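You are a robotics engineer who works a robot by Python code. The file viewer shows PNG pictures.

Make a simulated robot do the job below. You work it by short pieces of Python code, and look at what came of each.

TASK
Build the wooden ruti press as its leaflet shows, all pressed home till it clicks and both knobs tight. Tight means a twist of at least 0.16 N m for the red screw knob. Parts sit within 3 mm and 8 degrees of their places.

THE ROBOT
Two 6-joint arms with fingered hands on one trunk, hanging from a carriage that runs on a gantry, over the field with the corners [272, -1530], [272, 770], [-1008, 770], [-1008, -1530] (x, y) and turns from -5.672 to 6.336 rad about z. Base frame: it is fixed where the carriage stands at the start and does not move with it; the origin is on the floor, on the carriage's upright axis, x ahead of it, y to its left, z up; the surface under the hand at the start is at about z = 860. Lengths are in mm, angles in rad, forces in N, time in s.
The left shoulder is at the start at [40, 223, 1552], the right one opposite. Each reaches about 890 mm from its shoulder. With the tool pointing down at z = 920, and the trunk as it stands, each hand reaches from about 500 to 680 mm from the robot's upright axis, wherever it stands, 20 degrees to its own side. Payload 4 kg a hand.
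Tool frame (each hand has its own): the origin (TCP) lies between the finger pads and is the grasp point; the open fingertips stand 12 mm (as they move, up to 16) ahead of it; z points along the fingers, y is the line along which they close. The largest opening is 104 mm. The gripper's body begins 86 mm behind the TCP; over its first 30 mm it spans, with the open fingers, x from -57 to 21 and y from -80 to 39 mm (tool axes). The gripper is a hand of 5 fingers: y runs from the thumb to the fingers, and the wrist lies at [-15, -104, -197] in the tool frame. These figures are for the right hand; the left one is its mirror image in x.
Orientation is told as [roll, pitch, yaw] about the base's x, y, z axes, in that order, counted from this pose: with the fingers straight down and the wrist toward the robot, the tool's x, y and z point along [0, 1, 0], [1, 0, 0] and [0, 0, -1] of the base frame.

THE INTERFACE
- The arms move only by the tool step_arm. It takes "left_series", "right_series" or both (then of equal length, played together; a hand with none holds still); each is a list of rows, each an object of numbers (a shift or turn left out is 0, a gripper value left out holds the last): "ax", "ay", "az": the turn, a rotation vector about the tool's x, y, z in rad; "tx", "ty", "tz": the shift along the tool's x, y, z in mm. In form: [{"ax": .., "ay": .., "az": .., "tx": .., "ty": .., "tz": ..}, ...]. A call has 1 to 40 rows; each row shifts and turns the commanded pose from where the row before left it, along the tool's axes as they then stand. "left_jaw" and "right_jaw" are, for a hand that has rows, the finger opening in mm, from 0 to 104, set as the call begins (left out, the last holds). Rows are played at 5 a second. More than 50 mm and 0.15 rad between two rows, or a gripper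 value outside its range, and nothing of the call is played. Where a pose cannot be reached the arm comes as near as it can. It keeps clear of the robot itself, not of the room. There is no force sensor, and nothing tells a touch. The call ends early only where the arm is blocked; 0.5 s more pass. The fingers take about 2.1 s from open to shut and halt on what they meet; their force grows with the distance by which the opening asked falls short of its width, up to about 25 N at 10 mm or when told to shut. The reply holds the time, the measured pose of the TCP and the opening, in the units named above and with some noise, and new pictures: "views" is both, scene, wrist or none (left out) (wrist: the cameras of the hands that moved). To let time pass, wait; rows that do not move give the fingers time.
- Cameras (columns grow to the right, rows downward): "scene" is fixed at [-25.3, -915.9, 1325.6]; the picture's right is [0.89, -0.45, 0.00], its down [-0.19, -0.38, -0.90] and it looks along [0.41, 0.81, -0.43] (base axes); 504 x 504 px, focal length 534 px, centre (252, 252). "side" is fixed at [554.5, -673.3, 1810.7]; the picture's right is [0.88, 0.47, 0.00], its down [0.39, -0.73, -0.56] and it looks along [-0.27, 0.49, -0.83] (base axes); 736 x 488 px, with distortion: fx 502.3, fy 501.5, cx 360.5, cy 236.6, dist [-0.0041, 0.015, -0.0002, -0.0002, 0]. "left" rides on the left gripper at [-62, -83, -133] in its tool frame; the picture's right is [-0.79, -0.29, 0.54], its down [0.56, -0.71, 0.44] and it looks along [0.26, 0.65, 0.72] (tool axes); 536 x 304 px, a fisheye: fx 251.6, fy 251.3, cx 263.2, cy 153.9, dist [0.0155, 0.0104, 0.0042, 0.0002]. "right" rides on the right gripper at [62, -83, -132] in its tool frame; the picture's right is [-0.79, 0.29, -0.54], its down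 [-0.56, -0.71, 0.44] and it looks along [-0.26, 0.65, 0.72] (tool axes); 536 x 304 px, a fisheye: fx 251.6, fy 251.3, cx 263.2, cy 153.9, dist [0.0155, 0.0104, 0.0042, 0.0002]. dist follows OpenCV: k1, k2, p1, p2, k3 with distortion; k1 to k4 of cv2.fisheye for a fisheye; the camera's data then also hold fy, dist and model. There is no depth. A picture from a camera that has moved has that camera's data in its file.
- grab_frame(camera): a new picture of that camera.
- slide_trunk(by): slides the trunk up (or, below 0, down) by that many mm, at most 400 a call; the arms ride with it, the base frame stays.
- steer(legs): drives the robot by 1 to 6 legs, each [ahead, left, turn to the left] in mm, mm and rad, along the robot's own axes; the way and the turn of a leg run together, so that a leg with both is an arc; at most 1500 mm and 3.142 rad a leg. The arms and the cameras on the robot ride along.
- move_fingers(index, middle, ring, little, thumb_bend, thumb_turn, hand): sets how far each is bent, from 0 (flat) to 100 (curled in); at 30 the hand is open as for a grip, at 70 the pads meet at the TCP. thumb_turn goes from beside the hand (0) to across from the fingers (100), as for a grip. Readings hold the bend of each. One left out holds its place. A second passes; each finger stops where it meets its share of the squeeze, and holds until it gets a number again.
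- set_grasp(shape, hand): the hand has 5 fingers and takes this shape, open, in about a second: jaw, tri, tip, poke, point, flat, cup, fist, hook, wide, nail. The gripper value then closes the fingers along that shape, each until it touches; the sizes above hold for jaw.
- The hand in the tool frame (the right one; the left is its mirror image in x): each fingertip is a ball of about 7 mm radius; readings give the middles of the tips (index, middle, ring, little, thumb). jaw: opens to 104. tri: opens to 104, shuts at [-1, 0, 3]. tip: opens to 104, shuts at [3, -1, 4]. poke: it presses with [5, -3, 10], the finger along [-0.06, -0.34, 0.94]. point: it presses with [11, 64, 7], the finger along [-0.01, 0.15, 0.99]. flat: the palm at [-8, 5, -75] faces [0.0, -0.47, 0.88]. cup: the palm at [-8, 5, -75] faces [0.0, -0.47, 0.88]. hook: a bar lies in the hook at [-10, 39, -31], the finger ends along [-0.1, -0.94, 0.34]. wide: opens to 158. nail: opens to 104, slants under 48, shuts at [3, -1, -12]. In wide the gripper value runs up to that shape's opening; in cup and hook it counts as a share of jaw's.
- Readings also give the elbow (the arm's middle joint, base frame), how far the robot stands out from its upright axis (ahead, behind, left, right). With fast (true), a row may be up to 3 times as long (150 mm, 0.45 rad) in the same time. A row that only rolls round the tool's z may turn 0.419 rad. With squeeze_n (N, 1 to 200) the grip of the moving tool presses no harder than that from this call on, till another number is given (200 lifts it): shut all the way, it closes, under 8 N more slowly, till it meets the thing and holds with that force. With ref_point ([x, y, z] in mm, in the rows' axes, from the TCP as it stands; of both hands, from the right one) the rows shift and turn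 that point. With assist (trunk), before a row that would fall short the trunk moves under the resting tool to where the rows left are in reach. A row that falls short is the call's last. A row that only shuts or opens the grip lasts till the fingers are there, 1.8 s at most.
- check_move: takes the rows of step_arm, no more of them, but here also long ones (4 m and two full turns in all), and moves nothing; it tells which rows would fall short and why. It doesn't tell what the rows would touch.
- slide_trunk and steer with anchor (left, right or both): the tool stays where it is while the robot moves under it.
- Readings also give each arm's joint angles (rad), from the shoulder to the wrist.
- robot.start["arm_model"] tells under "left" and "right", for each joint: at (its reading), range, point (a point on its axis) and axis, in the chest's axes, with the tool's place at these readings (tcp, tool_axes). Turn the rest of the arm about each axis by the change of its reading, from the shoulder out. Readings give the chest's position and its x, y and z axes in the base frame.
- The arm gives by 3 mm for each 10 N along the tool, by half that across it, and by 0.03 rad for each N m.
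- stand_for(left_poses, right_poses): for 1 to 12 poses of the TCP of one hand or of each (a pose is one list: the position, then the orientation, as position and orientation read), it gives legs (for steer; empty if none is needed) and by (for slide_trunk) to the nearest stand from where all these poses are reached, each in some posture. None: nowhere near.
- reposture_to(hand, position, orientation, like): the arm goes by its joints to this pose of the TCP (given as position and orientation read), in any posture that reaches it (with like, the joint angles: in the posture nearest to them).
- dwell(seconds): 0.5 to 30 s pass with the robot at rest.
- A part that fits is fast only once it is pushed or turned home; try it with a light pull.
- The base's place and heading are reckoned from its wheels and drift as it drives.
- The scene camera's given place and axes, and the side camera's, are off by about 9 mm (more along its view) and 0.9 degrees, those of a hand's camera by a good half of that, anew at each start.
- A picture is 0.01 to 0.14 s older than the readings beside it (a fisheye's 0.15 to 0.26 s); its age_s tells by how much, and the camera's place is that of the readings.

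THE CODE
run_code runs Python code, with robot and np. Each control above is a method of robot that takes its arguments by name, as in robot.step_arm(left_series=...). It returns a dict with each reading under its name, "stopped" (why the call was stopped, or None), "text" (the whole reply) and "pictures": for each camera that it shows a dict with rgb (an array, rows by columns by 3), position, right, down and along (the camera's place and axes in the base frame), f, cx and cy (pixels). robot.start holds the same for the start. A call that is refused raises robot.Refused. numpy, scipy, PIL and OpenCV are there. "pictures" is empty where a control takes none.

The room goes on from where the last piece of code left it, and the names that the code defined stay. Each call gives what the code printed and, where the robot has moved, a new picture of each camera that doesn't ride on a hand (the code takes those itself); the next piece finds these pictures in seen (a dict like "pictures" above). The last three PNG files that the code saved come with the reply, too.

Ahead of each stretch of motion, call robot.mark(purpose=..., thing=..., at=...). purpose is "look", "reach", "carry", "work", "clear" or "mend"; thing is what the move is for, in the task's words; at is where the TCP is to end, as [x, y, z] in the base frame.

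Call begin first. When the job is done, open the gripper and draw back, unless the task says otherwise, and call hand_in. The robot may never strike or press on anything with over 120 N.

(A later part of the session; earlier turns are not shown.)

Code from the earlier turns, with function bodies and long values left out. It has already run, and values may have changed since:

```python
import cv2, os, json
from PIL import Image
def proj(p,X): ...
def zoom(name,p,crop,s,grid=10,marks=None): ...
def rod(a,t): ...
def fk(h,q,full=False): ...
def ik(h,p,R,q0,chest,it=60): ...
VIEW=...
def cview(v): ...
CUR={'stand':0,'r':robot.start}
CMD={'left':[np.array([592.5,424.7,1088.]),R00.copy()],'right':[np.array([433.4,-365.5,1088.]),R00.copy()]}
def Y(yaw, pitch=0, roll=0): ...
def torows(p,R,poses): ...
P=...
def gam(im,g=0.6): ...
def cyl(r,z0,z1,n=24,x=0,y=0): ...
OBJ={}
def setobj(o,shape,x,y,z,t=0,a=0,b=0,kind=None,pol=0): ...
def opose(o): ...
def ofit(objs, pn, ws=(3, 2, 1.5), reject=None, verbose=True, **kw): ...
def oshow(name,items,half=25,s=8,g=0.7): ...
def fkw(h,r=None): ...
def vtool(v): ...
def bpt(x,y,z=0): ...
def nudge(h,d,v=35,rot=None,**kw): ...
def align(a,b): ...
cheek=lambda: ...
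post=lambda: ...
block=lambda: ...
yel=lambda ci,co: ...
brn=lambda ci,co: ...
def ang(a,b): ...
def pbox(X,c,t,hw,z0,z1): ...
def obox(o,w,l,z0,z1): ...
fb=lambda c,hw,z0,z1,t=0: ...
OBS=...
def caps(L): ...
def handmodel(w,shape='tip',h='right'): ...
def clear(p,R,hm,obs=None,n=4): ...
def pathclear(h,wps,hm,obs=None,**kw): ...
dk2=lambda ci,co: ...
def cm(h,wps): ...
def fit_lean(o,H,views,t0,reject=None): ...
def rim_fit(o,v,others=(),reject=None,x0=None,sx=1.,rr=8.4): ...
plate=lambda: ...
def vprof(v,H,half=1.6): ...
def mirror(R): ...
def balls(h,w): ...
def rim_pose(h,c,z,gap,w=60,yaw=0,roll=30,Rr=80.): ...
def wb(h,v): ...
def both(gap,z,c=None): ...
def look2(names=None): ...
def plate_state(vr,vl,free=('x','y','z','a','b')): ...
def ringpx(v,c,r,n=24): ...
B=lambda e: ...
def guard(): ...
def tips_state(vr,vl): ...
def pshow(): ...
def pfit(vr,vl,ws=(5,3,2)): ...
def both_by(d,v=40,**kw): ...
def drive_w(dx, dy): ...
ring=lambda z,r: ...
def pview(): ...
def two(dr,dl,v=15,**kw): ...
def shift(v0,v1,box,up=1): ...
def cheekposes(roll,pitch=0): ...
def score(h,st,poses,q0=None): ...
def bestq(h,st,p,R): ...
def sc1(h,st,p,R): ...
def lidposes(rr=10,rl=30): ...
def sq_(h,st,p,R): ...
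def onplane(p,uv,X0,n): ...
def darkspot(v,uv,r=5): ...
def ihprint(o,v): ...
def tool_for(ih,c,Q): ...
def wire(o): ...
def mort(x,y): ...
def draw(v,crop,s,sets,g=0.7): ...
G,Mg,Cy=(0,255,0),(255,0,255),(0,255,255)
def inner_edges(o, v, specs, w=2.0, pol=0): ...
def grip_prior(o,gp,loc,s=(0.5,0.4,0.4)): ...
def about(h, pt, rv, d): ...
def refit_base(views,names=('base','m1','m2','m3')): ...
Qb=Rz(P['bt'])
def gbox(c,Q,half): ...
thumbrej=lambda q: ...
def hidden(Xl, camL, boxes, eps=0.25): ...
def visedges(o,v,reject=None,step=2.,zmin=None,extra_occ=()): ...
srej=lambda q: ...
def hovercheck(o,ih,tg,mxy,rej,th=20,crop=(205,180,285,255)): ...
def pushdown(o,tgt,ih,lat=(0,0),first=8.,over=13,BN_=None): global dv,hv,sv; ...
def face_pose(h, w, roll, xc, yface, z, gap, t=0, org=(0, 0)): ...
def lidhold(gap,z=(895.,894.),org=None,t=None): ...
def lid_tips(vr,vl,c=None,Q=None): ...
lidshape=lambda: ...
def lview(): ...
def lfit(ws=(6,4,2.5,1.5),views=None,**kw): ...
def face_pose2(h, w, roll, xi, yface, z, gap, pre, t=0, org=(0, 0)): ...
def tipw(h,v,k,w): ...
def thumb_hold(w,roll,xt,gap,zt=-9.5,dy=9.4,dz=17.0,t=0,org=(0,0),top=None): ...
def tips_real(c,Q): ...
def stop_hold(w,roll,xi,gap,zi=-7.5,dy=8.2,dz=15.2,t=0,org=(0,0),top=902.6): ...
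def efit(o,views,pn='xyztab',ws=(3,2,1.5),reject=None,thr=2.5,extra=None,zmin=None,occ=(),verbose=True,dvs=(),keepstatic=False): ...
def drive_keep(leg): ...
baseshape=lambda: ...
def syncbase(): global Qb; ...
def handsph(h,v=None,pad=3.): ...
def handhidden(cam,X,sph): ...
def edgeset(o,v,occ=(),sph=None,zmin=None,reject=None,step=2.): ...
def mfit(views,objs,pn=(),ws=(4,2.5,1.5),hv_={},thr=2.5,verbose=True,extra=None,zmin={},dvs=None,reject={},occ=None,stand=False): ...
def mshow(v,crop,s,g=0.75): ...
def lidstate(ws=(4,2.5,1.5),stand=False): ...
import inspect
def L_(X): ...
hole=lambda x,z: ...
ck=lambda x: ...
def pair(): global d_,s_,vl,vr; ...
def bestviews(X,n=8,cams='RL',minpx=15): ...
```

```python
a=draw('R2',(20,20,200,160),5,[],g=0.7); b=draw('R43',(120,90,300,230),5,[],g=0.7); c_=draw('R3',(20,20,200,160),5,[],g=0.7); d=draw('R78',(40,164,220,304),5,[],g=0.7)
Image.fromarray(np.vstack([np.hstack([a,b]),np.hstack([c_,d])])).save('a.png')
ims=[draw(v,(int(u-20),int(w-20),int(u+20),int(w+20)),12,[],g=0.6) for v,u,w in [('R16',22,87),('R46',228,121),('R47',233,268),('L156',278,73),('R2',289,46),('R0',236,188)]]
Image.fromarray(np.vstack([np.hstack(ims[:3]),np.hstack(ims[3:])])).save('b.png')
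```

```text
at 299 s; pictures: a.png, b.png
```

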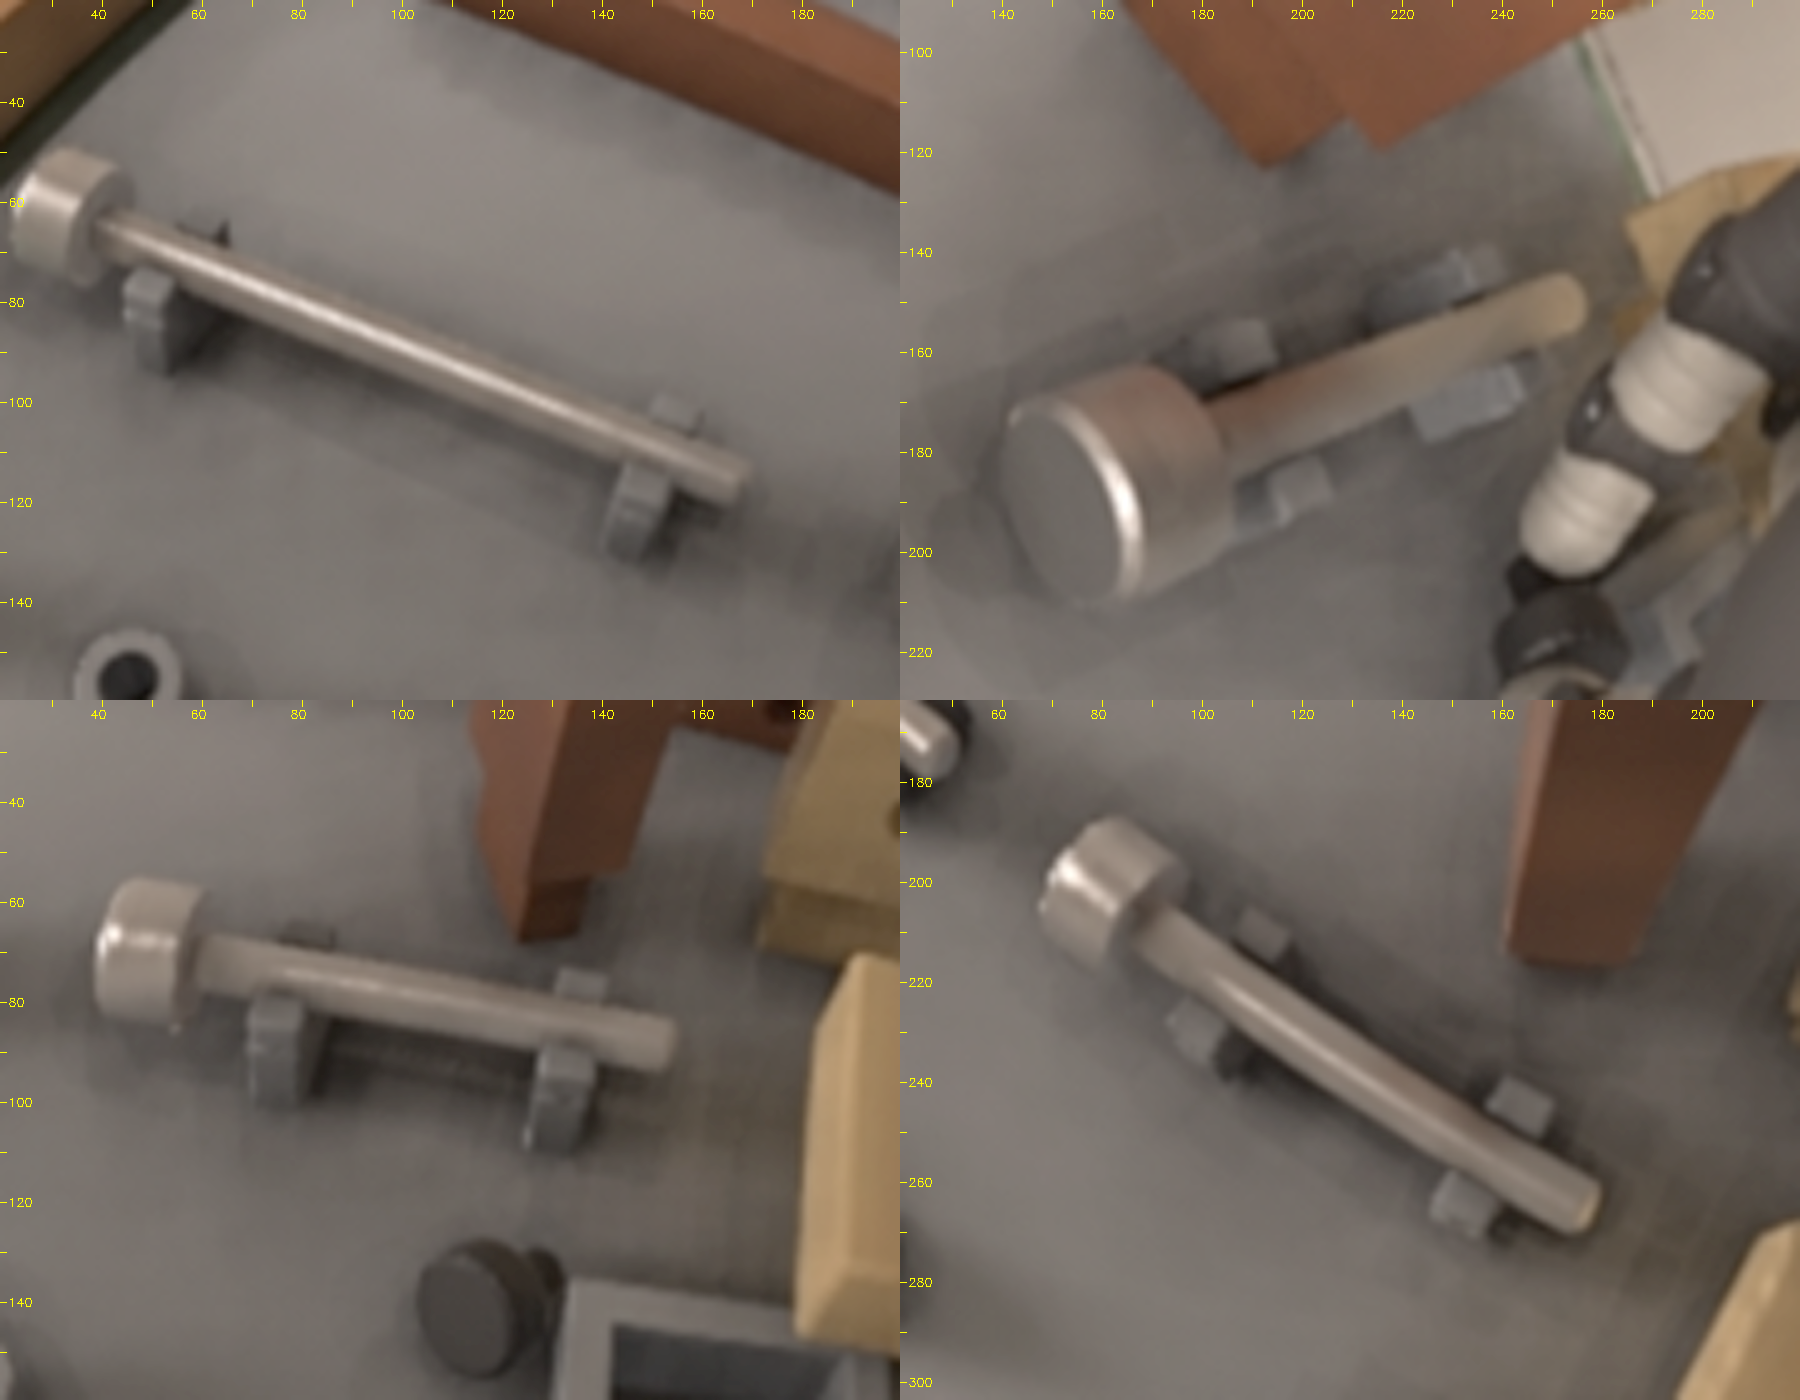

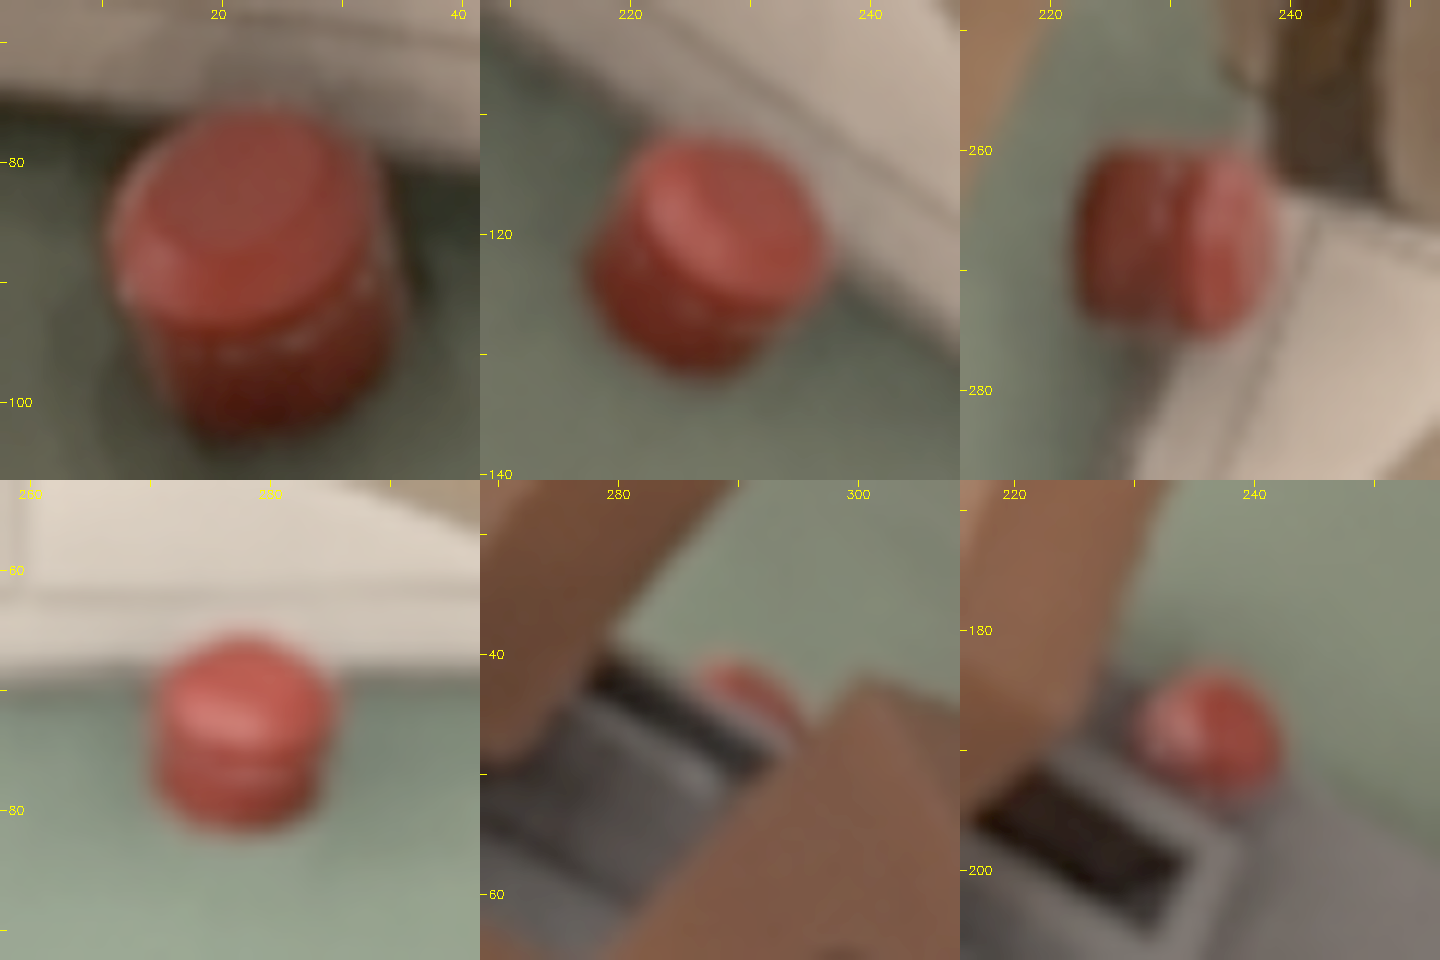

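```python
P.update(nR=10.5,nh=14.,nr=3.95,nL1=120.,nL2=76.,cR=9.,ch=14.)
zx=lambda V:V[:,[2,0,1]]
def pinshape(L): return lambda:[zx(np.vstack([cyl(P['nR']-1.0,-P['nh'],0),cyl(P['nR'],-P['nh']+1.0,-0.7)])),zx(np.vstack([cyl(P['nr'],0,P[L]-0.8),cyl(P['nr']-0.8,0,P[L])]))]
setobj('n1',pinshape('nL1'),343,-159,886,-np.pi/2); setobj('n2',pinshape('nL2'),342,-321,886,-np.pi/2)
capshape=lambda:[np.vstack([cyl(P['cR'],0,P['ch']-2),cyl(P['cR']-0.7,0,P['ch']-0.7),cyl(P['cR']-2.2,0,P['ch'])])]
redin=lambda ci,co:((ci[:,0]>1.45*ci[:,1])&(ci[:,0]>1.45*ci[:,2]))^((co[:,0]>1.45*co[:,1])&(co[:,0]>1.45*co[:,2]))
setobj('c1',capshape,570,-406,867.3); setobj('c2',capshape,576,138,859.2)
ofit({'n2':['R43','R78','R3','R4','R77','R41','R1'],'n1':['R2','R1','S143','D143']},['n2.x','n2.y','n2.z','n2.t','n1.x','n1.y','n1.z','n1.t','nR','nh','nr','nL1','nL2'],ws=(5,3,2,1.5))
oshow('a.png',[('n2',v) for v in ['R43','R78','R3','R41']]+[('n1',v) for v in ['R2','R1','S143','D143']],half=85,s=2 if False else 3)
ofit({'c2':['R16','R15','R46','R47','L156','L144','S131','D131']},['c2.x','c2.y','c2.z','cR','ch'],ws=(3,2,1.5))
ofit({'c1':['R0','S143','D143']},['c1.x','c1.y'],ws=(3,2,1.5))
oshow('b.png',[('c2',v) for v in ['R16','R46','R47','L156','S131','D131']]+[('c1',v) for v in ['R0','S143','D143']],half=18,s=9)
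```

```text
n 1138 med px 0.37 n2.x=341.4(0.03) n2.y=-322.7(0.098) n2.z=884.6(0.055) n2.t=-1.57(0.00074) n1.x=341.8(0.11) n1.y=-162.5(0.16) n1.z=885.0(0.15) n1.t=-1.57(0.00089) nR=9.79(0.037) nh=13.1(0.12) nr=3.99(0.017) nL1=117.0(0.23) nL2=72.0(0.14)
{'n2@R43': 127, 'n2@R78': 137, 'n2@R3': 126, 'n2@R4': 89, 'n2@R77': 102, 'n2@R41': 108, 'n2@R1': 79, 'n1@R2': 167, 'n1@R1': 77, 'n1@S143': 55, 'n1@D143': 58}
n 224 med px 0.37 c2.x=576.1(0.12) c2.y=137.6(0.073) c2.z=859.4(0.17) cR=8.92(0.06) ch=13.3(0.21)
{'c2@R16': 40, 'c2@R15': 38, 'c2@R46': 32, 'c2@R47': 28, 'c2@L156': 27, 'c2@L144': 27, 'c2@S131': 13, 'c2@D131': 14}
n 58 med px 0.30 c1.x=569.4(0.21) c1.y=-407.2(0.19)
{'c1@R0': 18, 'c1@S143': 20, 'c1@D143': 18}
at 299 s; pictures: b.png
```

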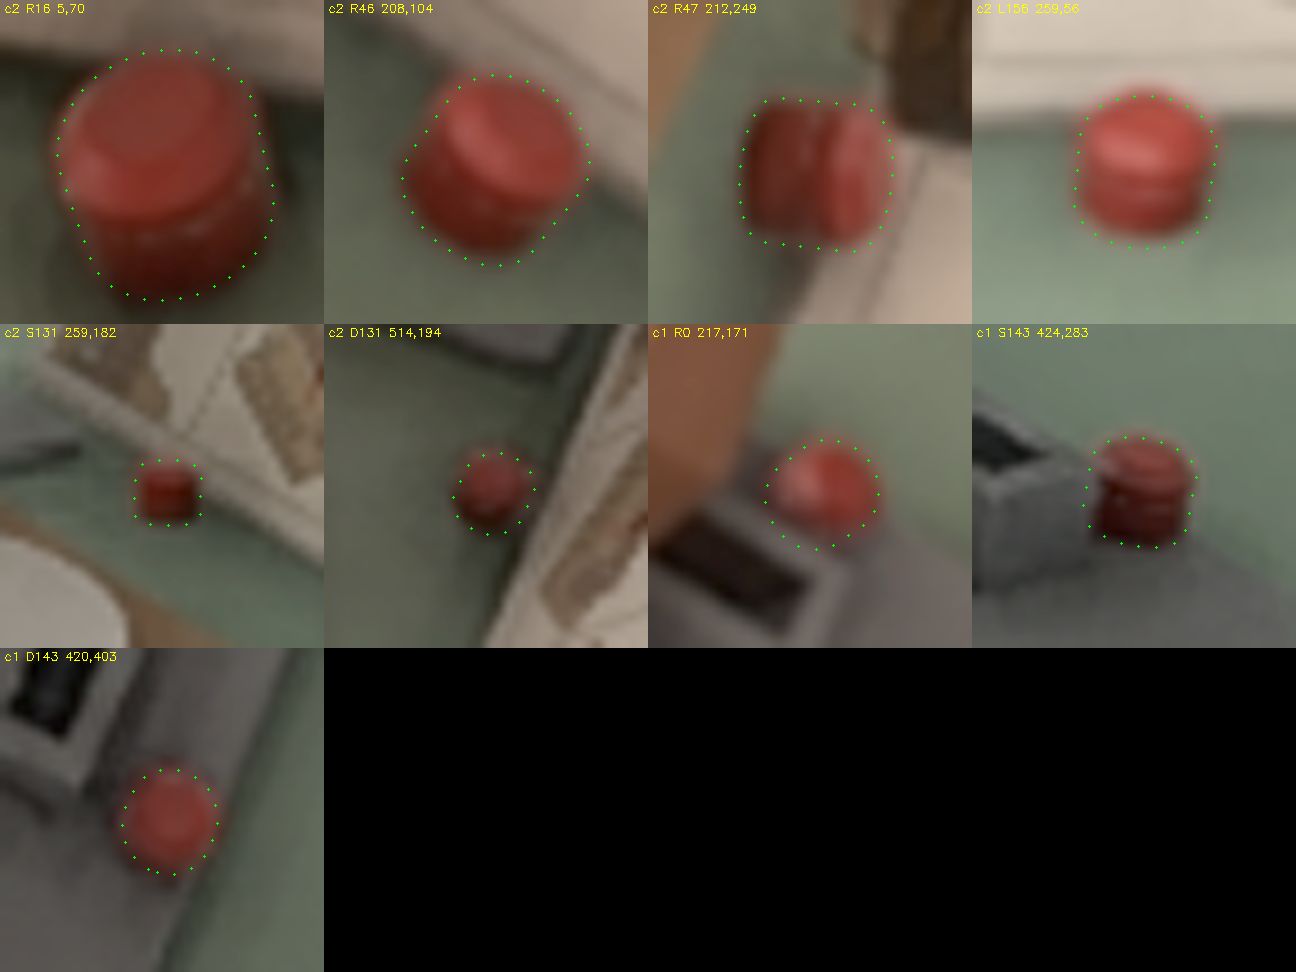

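```python
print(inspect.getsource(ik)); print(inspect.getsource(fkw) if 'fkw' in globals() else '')
r=CUR['r']; ch=np.array(r['chest position']); CA=np.array(r['chest axes']).T
def testq(h,q):
    p,R=fk(h,np.array(q,float)); pw=ch+CA@p; Rw=CA@R
    p0,R0_=CMD[h]; mid=(p0+[0,0,120],R0_)
    t=robot.check_move(**{h+'_series':torows(p0,R0_,[mid,(pw,Rw)])})['text']; return pw.round(),t.split('\n')[0][:200]
for q0 in (-0.3,0.0,0.3,0.6):
    for q1 in (-0.22,-0.3,-0.38):
        print(q0,q1,*testq('right',[q0,q1,0,1.3,0.2,-0.9,0]))
```

```text
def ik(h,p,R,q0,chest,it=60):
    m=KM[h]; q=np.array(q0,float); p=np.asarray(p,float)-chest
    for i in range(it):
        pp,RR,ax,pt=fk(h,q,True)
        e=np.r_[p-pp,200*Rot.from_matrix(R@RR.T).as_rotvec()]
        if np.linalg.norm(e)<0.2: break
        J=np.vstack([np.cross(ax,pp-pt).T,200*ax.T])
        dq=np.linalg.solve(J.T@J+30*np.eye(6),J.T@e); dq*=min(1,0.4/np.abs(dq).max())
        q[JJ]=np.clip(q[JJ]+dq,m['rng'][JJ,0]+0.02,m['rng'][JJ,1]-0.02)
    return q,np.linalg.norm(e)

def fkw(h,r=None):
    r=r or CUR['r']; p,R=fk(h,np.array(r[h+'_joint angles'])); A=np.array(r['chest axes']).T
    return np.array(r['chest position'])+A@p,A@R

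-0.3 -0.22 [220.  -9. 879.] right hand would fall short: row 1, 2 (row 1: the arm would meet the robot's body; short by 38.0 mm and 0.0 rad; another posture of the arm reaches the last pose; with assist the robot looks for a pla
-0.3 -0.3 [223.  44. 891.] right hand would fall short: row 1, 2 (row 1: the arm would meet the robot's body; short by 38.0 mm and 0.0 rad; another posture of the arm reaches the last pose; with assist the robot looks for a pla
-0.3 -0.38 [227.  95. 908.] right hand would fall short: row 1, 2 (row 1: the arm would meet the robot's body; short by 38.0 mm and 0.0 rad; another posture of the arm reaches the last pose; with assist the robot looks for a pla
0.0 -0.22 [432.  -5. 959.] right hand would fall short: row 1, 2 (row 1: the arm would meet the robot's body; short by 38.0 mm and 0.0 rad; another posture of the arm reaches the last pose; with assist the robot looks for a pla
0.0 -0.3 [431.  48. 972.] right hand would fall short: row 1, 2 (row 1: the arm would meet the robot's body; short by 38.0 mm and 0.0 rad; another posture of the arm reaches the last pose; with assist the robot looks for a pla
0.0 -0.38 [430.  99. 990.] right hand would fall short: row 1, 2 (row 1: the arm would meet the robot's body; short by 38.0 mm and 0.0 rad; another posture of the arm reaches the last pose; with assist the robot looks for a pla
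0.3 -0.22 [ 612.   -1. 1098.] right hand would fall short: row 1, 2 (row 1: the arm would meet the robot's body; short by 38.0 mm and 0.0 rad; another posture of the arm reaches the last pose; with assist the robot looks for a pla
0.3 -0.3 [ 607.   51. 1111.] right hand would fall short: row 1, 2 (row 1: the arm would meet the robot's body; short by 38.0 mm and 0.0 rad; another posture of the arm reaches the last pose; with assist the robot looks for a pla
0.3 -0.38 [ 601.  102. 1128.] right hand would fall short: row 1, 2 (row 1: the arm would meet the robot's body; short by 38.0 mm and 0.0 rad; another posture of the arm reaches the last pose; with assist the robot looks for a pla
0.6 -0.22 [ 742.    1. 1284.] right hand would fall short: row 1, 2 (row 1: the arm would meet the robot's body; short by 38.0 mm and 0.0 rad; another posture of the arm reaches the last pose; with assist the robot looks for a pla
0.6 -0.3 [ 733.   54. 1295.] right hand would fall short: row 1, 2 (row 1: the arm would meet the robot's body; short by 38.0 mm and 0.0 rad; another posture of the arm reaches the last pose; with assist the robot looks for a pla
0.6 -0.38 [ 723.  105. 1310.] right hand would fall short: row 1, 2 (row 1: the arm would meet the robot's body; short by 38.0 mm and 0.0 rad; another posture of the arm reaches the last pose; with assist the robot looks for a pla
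at 299 s; pictures: scene, side
```

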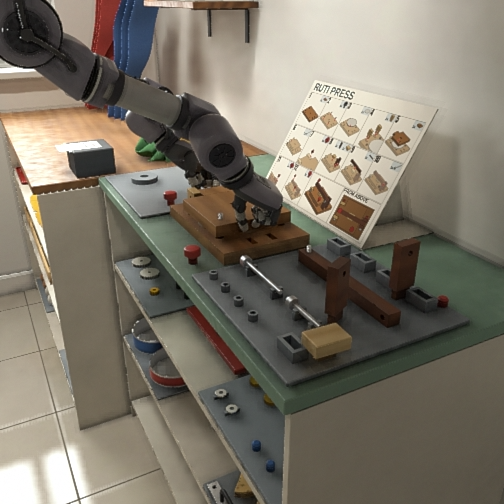

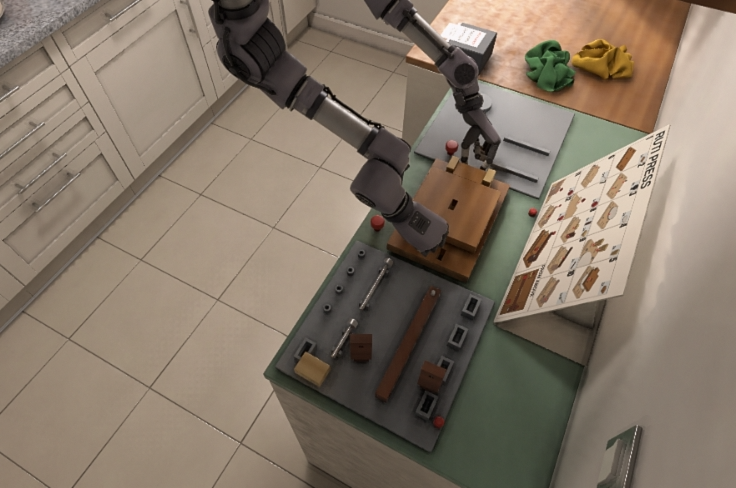

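```python
def fkpose(h,q): 
    r=CUR['r']; ch=np.array(r['chest position']); CA=np.array(r['chest axes']).T; p,R=fk(h,np.array(q,float)); return ch+CA@p,CA@R
def testpath(h,qs):
    p0,R0_=CMD[h]; ps=[fkpose(h,q) for q in qs]
    t=robot.check_move(**{h+'_series':torows(p0,R0_,ps)})['text']; return t.split('\n')[0][:150]
qc_=np.array(CUR['r']['right_joint angles'])
for q0,q3 in ((-0.5,1.6),(-0.3,1.3),(0.0,1.3),(0.3,1.3),(0.3,0.7),(0.6,0.7),(0.9,0.7)):
    qa=qc_.copy(); qa[1]=0.1; qb=np.array([q0,0.1,0,q3,0.2,-0.7,0])
    qs=[qa,(qa+qb)/2,qb]+[np.r_[q0,q1,qb[2:]] for q1 in (-0.1,-0.15,-0.18,-0.21,-0.24,-0.27,-0.3,-0.33,-0.36,-0.39)]
    print(q0,q3,testpath('right',qs))
```

```text
-0.5 1.6 right hand would fall short: row 7, 8, 9, 10, 11, 12, 13 (row 7: the arm would meet the robot's body; short by 11.0 mm and 0.017 rad; another posture 
-0.3 1.3 right hand would fall short: row 7, 8, 9, 10, 11, 12, 13 (row 7: the arm would meet the robot's body; short by 5.0 mm and 0.0 rad; another posture of 
0.0 1.3 right hand would fall short: row 8, 9, 10, 11, 12, 13 (row 8: the arm would meet the robot's body; short by 21.0 mm and 0.035 rad; another posture of 
0.3 1.3 right hand would fall short: row 7, 8, 9, 10, 11, 12, 13 (row 7: the arm would meet the robot's body; short by 6.0 mm and 0.017 rad; another posture o
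0.3 0.7 right hand would fall short: row 7, 8, 9, 10, 11, 12, 13 (row 7: the arm would meet the robot's body; short by 5.0 mm and 0.0 rad; another posture of 
0.6 0.7 right hand would fall short: row 11, 12, 13 (row 11: the arm would meet the robot's body; short by 14.0 mm and 0.017 rad; another posture of the arm r
0.9 0.7 every row is in reach
at 299 s; pictures: scene, side
```

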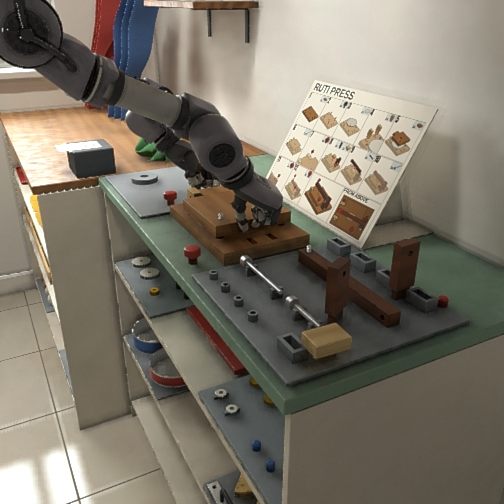

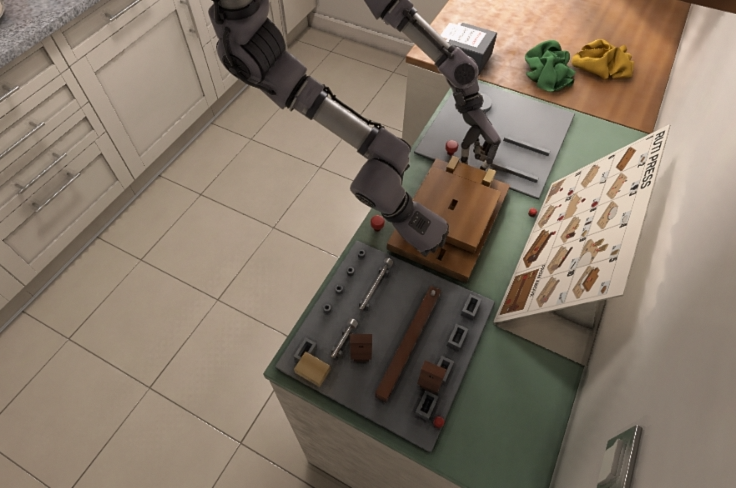

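```python
I3=np.eye(3)
def abox(x0,x1,y0,y1,z0,z1): return gbox([(x0+x1)/2,(y0+y1)/2,(z0+z1)/2],I3,[(x1-x0)/2,(y1-y0)/2,(z1-z0)/2])
def vcyl(x,y,r,z0,z1):
    def f(X):
        q=np.stack([np.hypot(X[:,0]-x,X[:,1]-y)-r,np.abs(X[:,2]-(z0+z1)/2)-(z1-z0)/2],1); return np.linalg.norm(np.maximum(q,0),axis=1)+np.minimum(q.max(1),0)
    return f
def objobs(o):
    c,Q=opose(o); fs=[gbox(c+Q@((V.max(0)+V.min(0))/2),Q,(V.max(0)-V.min(0))/2) for V in OBJ[o][0]()]
    return lambda X:np.min([f(X) for f in fs],0)
def cylobs(o,parts,ax=0):
    c,Q=opose(o)
    def f(X):
        L=(X-c)@Q; a=L[:,ax]; rr=np.linalg.norm(np.delete(L,ax,1),axis=1); out=[]
        for r,a0,a1 in parts:
            q=np.stack([rr-r,np.abs(a-(a0+a1)/2)-(a1-a0)/2],1); out.append(np.linalg.norm(np.maximum(q,0),axis=1)+np.minimum(q.max(1),0))
        return np.min(out,0)
    return f
def multi(*fs): return lambda X:np.min([f(X) for f in fs],0)
OLD=dict(OBS)
def upd():
    for o,k in (('L','lid'),('Bs','base'),('k1','k1'),('k2','k2'),('o1','o1'),('o2','o2'),('g','g')): OBS[k]=objobs(o)
    c,Q=opose('L'); s=c+Q@[-60,-57,0]; OBS['stud2']=vcyl(s[0],s[1],4.5,s[2],s[2]+14)
    OBS['pin1']=cylobs('n1',[(10,-13.5,0),(4,0,117)]); OBS['pin2']=cylobs('n2',[(10,-13.5,0),(4,0,72)])
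for k in ('tongue','pin2h','rest2','rest2b'): OBS.pop(k,None)
upd()
OBS['table']=abox(235,778,-520,560,700,859.3)
OBS['rails']=multi(abox(435,552,214,224,867,881),abox(435,552,312,322,867,881),vcyl(331,427,32,867,881))
OBS['lever']=multi(abox(447,470,-418,-166,867,891),vcyl(458,-184,4.5,891,904))
OBS['socks']=multi(*[abox(P['sx%d'%i]-12.7,P['sx%d'%i]+12.7,P['sy%d'%i]-21.7,P['sy%d'%i]+21.7,867,887.5) for i in range(4)])
OBS['rounds']=multi(*[vcyl(277.1,y,8,867,880.5) for y in(-156.8,-206.8,-256.8,-306.8)])
OBS['rests']=multi(*[abox(330,353.5,y-4.5,y+4.5,867,887) for y in(-176.5,-267,-337,-382.5)])
OBS['cap1']=vcyl(569.4,-407.2,9,867,881); OBS['cap2']=vcyl(576.1,137.6,9,859,873)
OBS['shelf']=abox(548,778,644,1200,1200,1320)
for k,f in OBS.items():
    print(k,f(np.array([[400.,0,1000],[600,100,900]])).round())
print(OBS['leaf'](np.array([[592,0,863.],[743,0,1124],[660,260,990],[660,-190,990],[700,0,900]])).round(1))
Image.fromarray(np.hstack([draw('R2',(20,20,200,160),5,[(np.array([[x,y,887] for x in(330,353.5) for y in(-172,-181,-262.5,-271.5)]),G)]),draw('R78',(40,164,220,304),5,[(np.array([[x,y,887] for x in(330,353.5) for y in(-332.5,-341.5,-378,-387)]),G)])])).save('a.png')
```

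```text
g [430. 574.]
k1 [155. 139.]
k2 [149. 228.]
o1 [350. 491.]
o2 [366. 450.]
s5 [412. 569.]
pin2 [332. 479.]
r4 [342. 509.]
mat [184. 231.]
box [564. 548.]
rag [629. 530.]
lid [ 81. 104.]
stud2 [ 84. 275.]
knobB [231. 271.]
knobA [162. 347.]
mat2 [220.  84.]
base [113.  95.]
leaf [233.  10.]
wall [378. 178.]
pin1 [191. 352.]
table [141.  41.]
rails [247. 125.]
lever [204. 296.]
socks [222. 250.]
rounds [225. 405.]
rests [211. 367.]
cap1 [448. 499.]
cap2 [249.  45.]
shelf [690. 621.]
[ 0.   0.  15.2 19.2 73. ]
at 299 s; pictures: a.png
```

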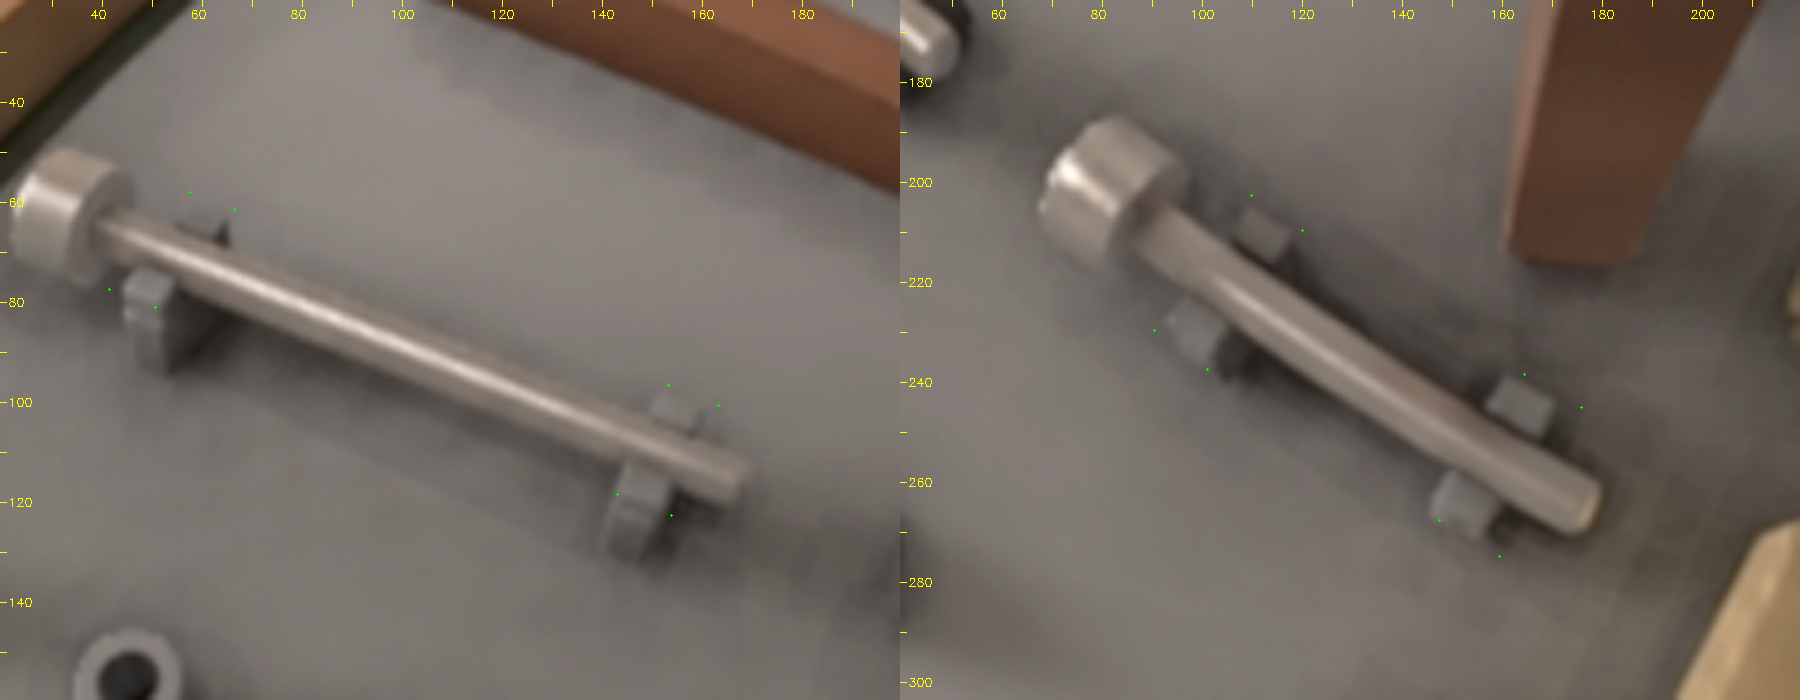

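```python
OBS['rests']=multi(*[abox(331,352.5,y-4.2,y+4.2,867,885.5) for y in(-177,-266,-337,-382.5)])
def YY(h,yaw,pitch=0,roll=0): return Y(yaw,pitch,roll) if h=='right' else mirror(Y(-yaw,pitch,roll))
def pinchF(h,w):
    a,b=balls(h,w); ey=(a-b)/np.linalg.norm(a-b); ez=np.array([0,0,1.])-ey[2]*ey; ez/=np.linalg.norm(ez); return (a+b)/2+0.35*ey,np.c_[np.cross(ey,ez),ey,ez]
def pinch(h,w,c,yaw,pitch=0,roll=0):
    o,F=pinchF(h,w); R=YY(h,yaw,pitch,roll)@F.T; return np.asarray(c,float)-R@o,R
def excl(*ks): return [k for k in OBS if k not in ks]
hmL26=handmodel(26,'tip','left'); hmL18=handmodel(17,'tip','left')
for roll in (-30,-38,-45,-52,-60):
    for yaw in (-115,-100,-90,-75,-60):
        p,R=pinch('left',17,[576.1,137.6,859.3+8.6],yaw,0,roll); print(roll,yaw,clear(p,R,hmL26,excl('cap2'),4))
HZ=20.
capc=lambda s:bpt(54+8.6+s,115,HZ)
for roll in (30,38,45,52,60):
    for tw in (-20,0,20):
        o,F=pinchF('left',17); R=rod(Qb[:,0],np.radians(tw))@YY('left',-90+0.65,0,roll)@F.T
        print('place',roll,tw,clear(capc(0)-R@o,R,hmL26,None,4),clear(capc(22)-R@o,R,hmL26,['leaf','wall']),(capc(0)-R@o+R@[15,-104,-197]).round())
```

```text
-30 -115 {'leaf': -1.4, 'table': -0.1, 'mat2': 6.5, 'lid': 24.6}
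-30 -100 {'table': -0.1, 'leaf': 3.6, 'mat2': 6.3, 'lid': 25.7}
-30 -90 {'table': -0.1, 'mat2': 6.8, 'leaf': 7.1, 'lid': 29.6}
-30 -75 {'table': -0.1, 'leaf': 2.4, 'mat2': 8.7, 'k1': 13.6}
-30 -60 {'leaf': -1.9, 'table': -0.1, 'lid': 11.0, 'mat2': 11.5}
-38 -115 {'leaf': -1.5, 'table': -0.2, 'mat2': 5.4, 'lid': 18.1}
-38 -100 {'table': -0.2, 'leaf': 3.5, 'mat2': 5.6, 'lid': 15.6}
-38 -90 {'table': -0.2, 'mat2': 6.4, 'leaf': 7.0, 'lid': 18.1}
-38 -75 {'lid': -2.5, 'table': -0.2, 'leaf': 2.4, 'mat2': 8.7}
-38 -60 {'lid': -8.6, 'leaf': -1.9, 'table': -0.2, 'k2': 6.3}
-45 -115 {'leaf': -1.6, 'table': -0.2, 'mat2': 4.2, 'lid': 14.8}
-45 -100 {'table': -0.2, 'leaf': 3.3, 'mat2': 4.8, 'lid': 8.2}
-45 -90 {'table': -0.2, 'mat2': 6.0, 'leaf': 6.9, 'lid': 7.9}
-45 -75 {'lid': -9.6, 'table': -0.2, 'leaf': 2.4, 'k2': 3.4}
-45 -60 {'lid': -26.8, 'k2': -3.7, 'leaf': -1.9, 'table': -0.2}
-52 -115 {'leaf': -1.7, 'table': -0.3, 'mat2': 2.5, 'rails': 9.1}
-52 -100 {'rails': -1.3, 'table': -0.3, 'lid': 2.0, 'leaf': 3.2}
-52 -90 {'lid': -1.2, 'rails': -1.1, 'table': -0.3, 'k1': 2.9}
-52 -75 {'base': -14.0, 'lid': -10.6, 'k1': -8.4, 'k2': -1.3}
-52 -60 {'lid': -22.2, 'base': -14.0, 'k1': -8.5, 'k2': -7.9}
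-60 -115 {'mat2': -16.1, 'table': -8.1, 'leaf': -1.8, 'base': 1.9}
-60 -100 {'mat2': -16.1, 'table': -8.1, 'rails': -6.5, 'lid': -2.2}
-60 -90 {'mat2': -16.1, 'k1': -9.7, 'table': -8.1, 'lid': -7.5}
-60 -75 {'base': -25.9, 'k1': -23.6, 'lid': -17.5, 'mat2': -15.8}
-60 -60 {'base': -36.0, 'k1': -23.6, 'lid': -19.1, 'k2': -11.3}
place 30 -20 {'k1': -0.1, 'lid': 1.1, 'base': 5.0, 'mat2': 26.0} {'leaf': 39.6, 'wall': 136.4} [ 568.  310. 1033.]
place 30 0 {'lid': -7.4, 'k1': -0.1, 'base': 12.2, 'mat2': 32.8} {'leaf': 39.4, 'wall': 135.8} [ 568.  258. 1081.]
place 30 20 {'lid': -15.7, 'k1': -0.1, 'base': 5.7, 'table': 33.6} {'leaf': 36.8, 'wall': 135.0} [ 569.  191. 1108.]
place 38 -20 {'k1': -0.1, 'lid': 0.7, 'base': 5.1, 'mat2': 26.1} {'leaf': 20.5, 'wall': 113.0} [ 591.  306. 1019.]
place 38 0 {'lid': -8.0, 'k1': -0.0, 'base': 12.3, 'cap2': 32.8} {'leaf': 29.2, 'wall': 112.5} [ 592.  258. 1066.]
place 38 20 {'lid': -16.0, 'k1': -0.1, 'base': 5.7, 'cap2': 30.1} {'leaf': 27.0, 'wall': 111.8} [ 592.  197. 1094.]
place 45 -20 {'k1': -0.0, 'lid': 0.2, 'base': 5.2, 'leaf': 18.8} {'leaf': 1.3, 'wall': 94.5} [ 609.  300. 1004.]
place 45 0 {'lid': -8.0, 'k1': 0.0, 'base': 12.4, 'leaf': 25.3} {'leaf': 6.7, 'wall': 94.0} [ 610.  258. 1050.]
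place 45 20 {'lid': -15.0, 'k1': -0.0, 'base': 5.7, 'cap2': 24.8} {'leaf': 18.9, 'wall': 93.4} [ 611.  202. 1079.]
place 52 -20 {'leaf': -1.0, 'lid': -0.6, 'k1': 0.0, 'base': 5.3} {'leaf': -17.4, 'wall': 78.0} [626. 294. 987.]
place 52 0 {'lid': -9.4, 'k1': 0.1, 'leaf': 2.6, 'base': 8.4} {'leaf': -15.5, 'wall': 77.6} [ 626.  258. 1032.]
place 52 20 {'lid': -14.2, 'k1': 0.0, 'base': 3.5, 'leaf': 15.5} {'leaf': -3.5, 'wall': 77.1} [ 627.  209. 1062.]
place 60 -20 {'leaf': -22.2, 'lid': -1.5, 'k1': 0.1, 'base': 5.4} {'leaf': -37.4, 'wall': 62.1} [642. 287. 966.]
place 60 0 {'leaf': -21.1, 'lid': -10.2, 'k1': 0.2, 'base': 4.2} {'leaf': -37.0, 'wall': 61.7} [ 642.  258. 1009.]
place 60 20 {'lid': -13.4, 'leaf': -8.9, 'base': -0.8, 'k1': 0.1} {'leaf': -27.9, 'wall': 61.3} [ 643.  217. 1041.]
at 299 s; pictures: none, as the robot has not moved
```

```python
def sphdraw(v,h,tv,crop,s,w,shape='tip',sel=None):
    p,R=vtool(tv); X,Rr=handmodel(w,shape,h); cam=cview(v); im=gam(zoom(None,cam,crop,s,grid=10),0.7)
    Xw=p+X@R.T; m=np.zeros(im.shape[:2],np.uint8)
    for i,(x,r_) in enumerate(zip(Xw,Rr)):
        if sel is not None and not sel(X[i]): continue
        d=x-cam['position']; u=d/np.linalg.norm(d); a=np.cross(u,[0.3,0.5,0.8]); a/=np.linalg.norm(a); b=np.cross(u,a); t=np.linspace(0,6.283,24)[:,None]
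        uv=proj(cam,x+r_*(np.cos(t)*a+np.sin(t)*b)); cv2.fillPoly(m,[np.round((uv-crop[:2]+.5)*s-.5).astype(np.int32)],1)
    cs,_=cv2.findContours(m,cv2.RETR_LIST,cv2.CHAIN_APPROX_NONE); cv2.drawContours(im,cs,-1,(0,255,0),1); return im
a=sphdraw('L156','left','L156',np.array([190,90,310,260]),6,16,sel=lambda x:x[2]>-60 and x[0]<4 and x[0]>-16)
b=sphdraw('R155','right','R155',np.array([220,90,340,260]),6,12,sel=lambda x:x[2]>-60 and x[0]>-4 and x[0]<16)
Image.fromarray(np.hstack([a,b])).save('a.png')
Image.fromarray(np.hstack([sphdraw('S155','right','R155',np.array([225,175,295,240]),12,12,sel=lambda x:x[2]>-80),sphdraw('D155','left','L156',np.array([450,115,515,180]),12,16,sel=lambda x:x[2]>-80)])).save('b.png')
```

```text
at 299 s; pictures: a.png, b.png
```

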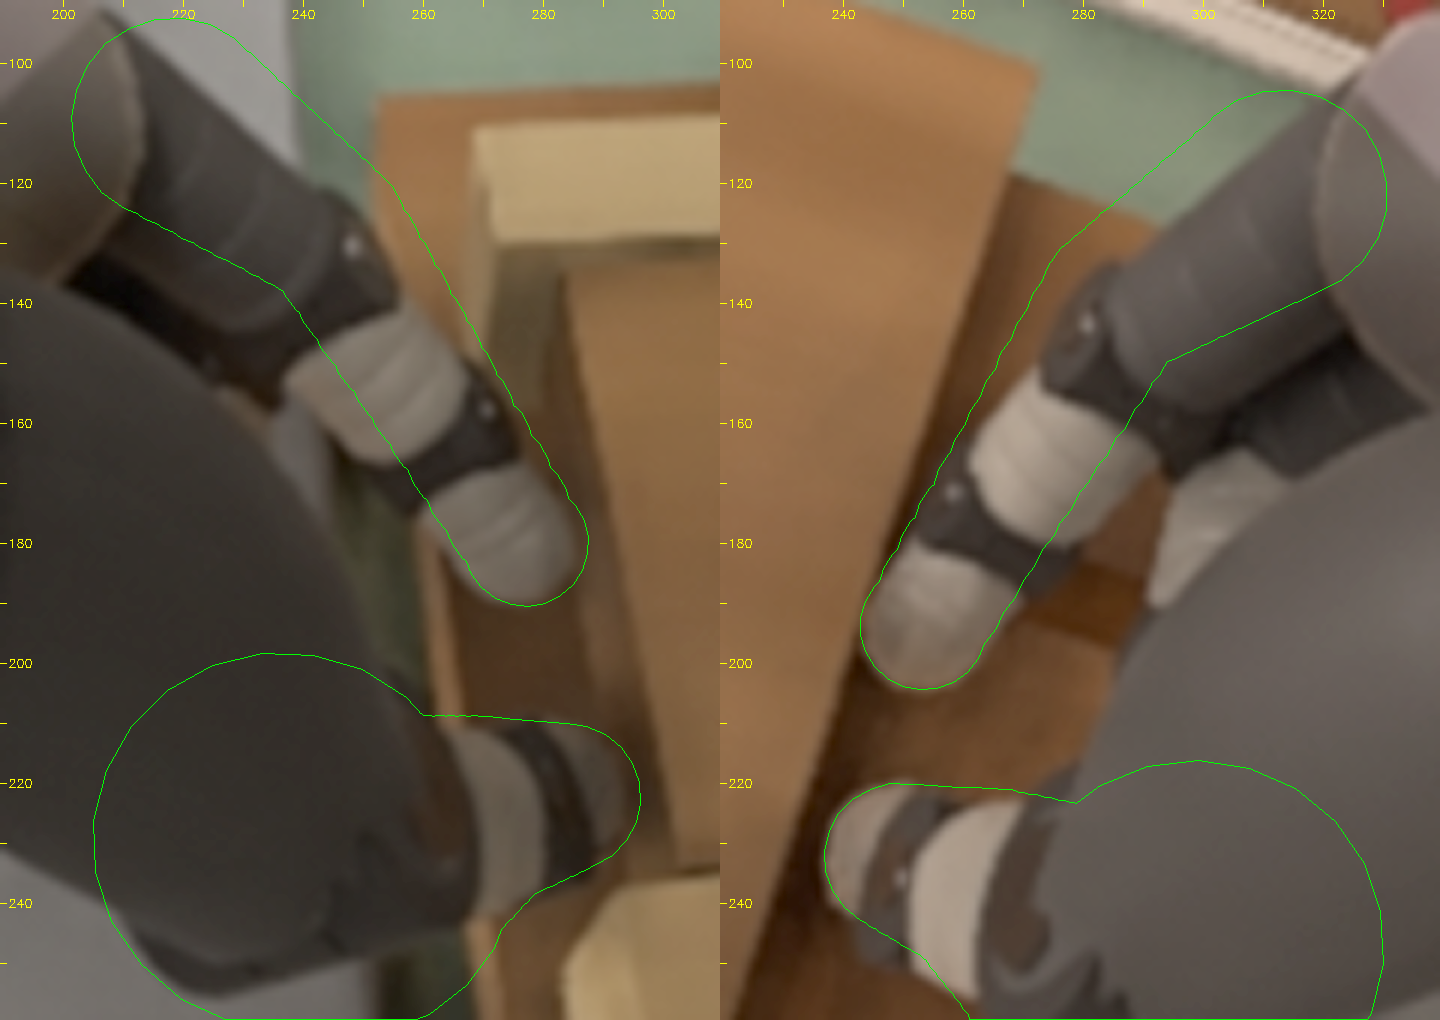

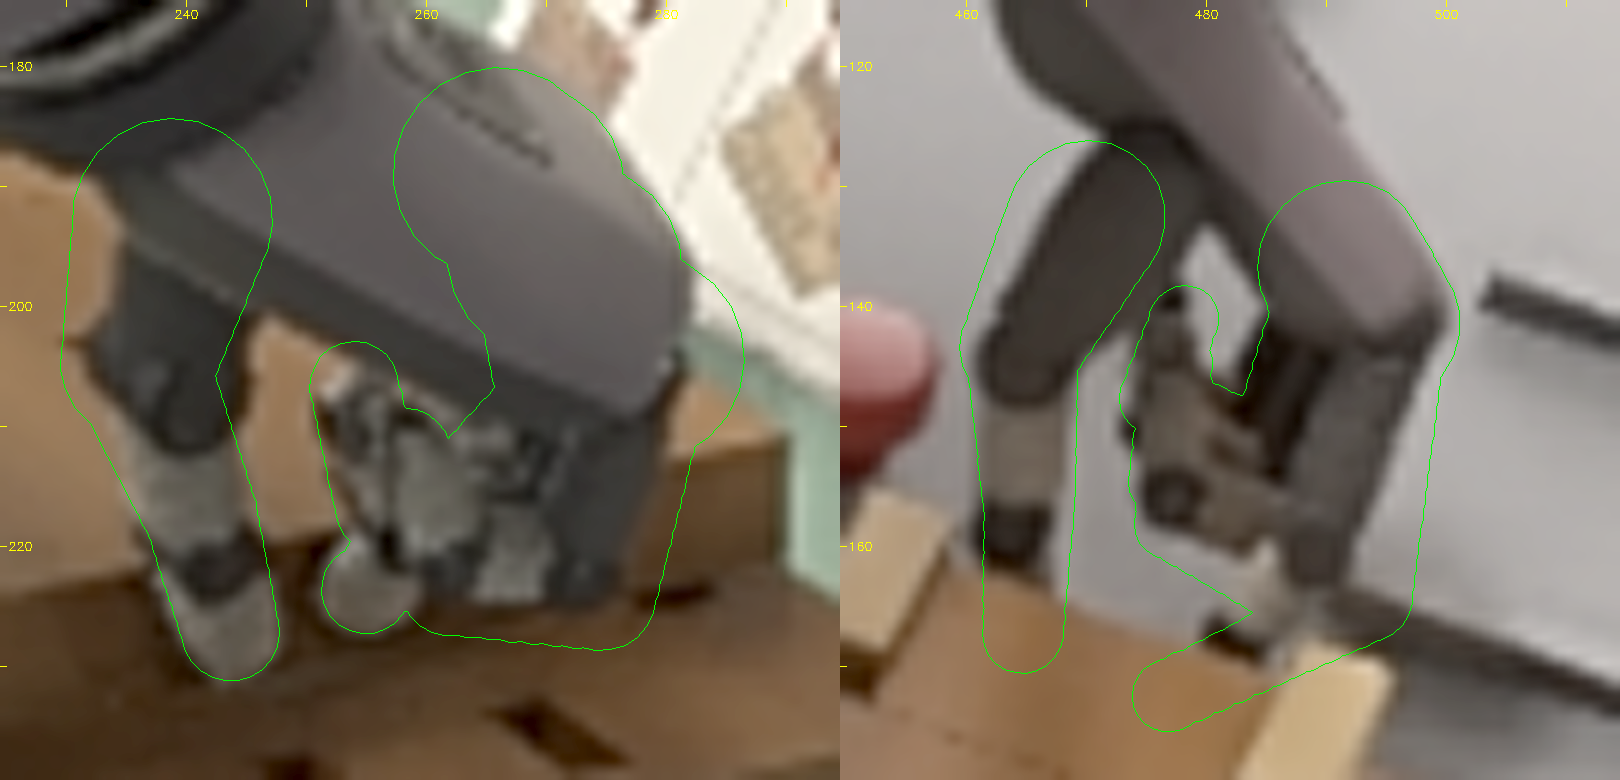

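```python
def intool(v,h,uv,x):
    p,R=vtool(v); X=onplane(cview(v),uv,p+R@[x,0,0],R[:,0]); return ((X-p)@R).round(1)
for nm,uv,x in (('tip',(275,179),-6.6),('dip',(265.5,165),-8),('pip',(245,140),-10),('mcp',(200,105),-13)): print(nm,intool('L156','left',uv,x),intool('L156','left',uv,x+2))
for nm,uv,x in (('tip',(253,194),6.3),('dip',(265,178),7.7),('pip',(285.5,152),10)): print(nm,intool('R155','right',uv,x))
# curled fingers from the scene (right hand seen from the little side) and side camera
for nm,uv,x in (('little pip',(273,220.5),-49),('little dip',(260.5,221),-46)): 
    p,R=vtool('R155'); X=onplane(cview('S155'),uv,p+R@[x,0,0],R[:,0]); print(nm,((X-p)@R).round(1))
for nm,uv,x in (('pip',(488,162),-10),('mcp',(494,143),-13),('dip',(482,166),-8)): 
    p,R=vtool('L156'); X=onplane(cview('D155'),uv,p+R@[x,0,0],R[:,0]); print(nm,((X-p)@R).round(1))
```

```text
tip [-6.6 15.   2.4] [-4.6 19.1  8.1]
dip [-8.  21.3 -8.3] [-6.  25.8 -3. ]
pip [-10.   28.9 -31. ] [ -8.   33.9 -26.4]
mcp [-13.   20.8 -75.6] [-11.   25.8 -72.8]
tip [ 6.3 13.8  6.6]
dip [ 7.7 20.6 -7.4]
pip [ 10.   29.2 -30. ]
little pip [-49.   16.6 -46.5]
little dip [-46.   -7.6 -46.4]
pip [-10.   28.9 -27.8]
mcp [-13.   23.7 -74.4]
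dip [ -8.   19.8 -13.8]
at 299 s; pictures: none, as the robot has not moved
```

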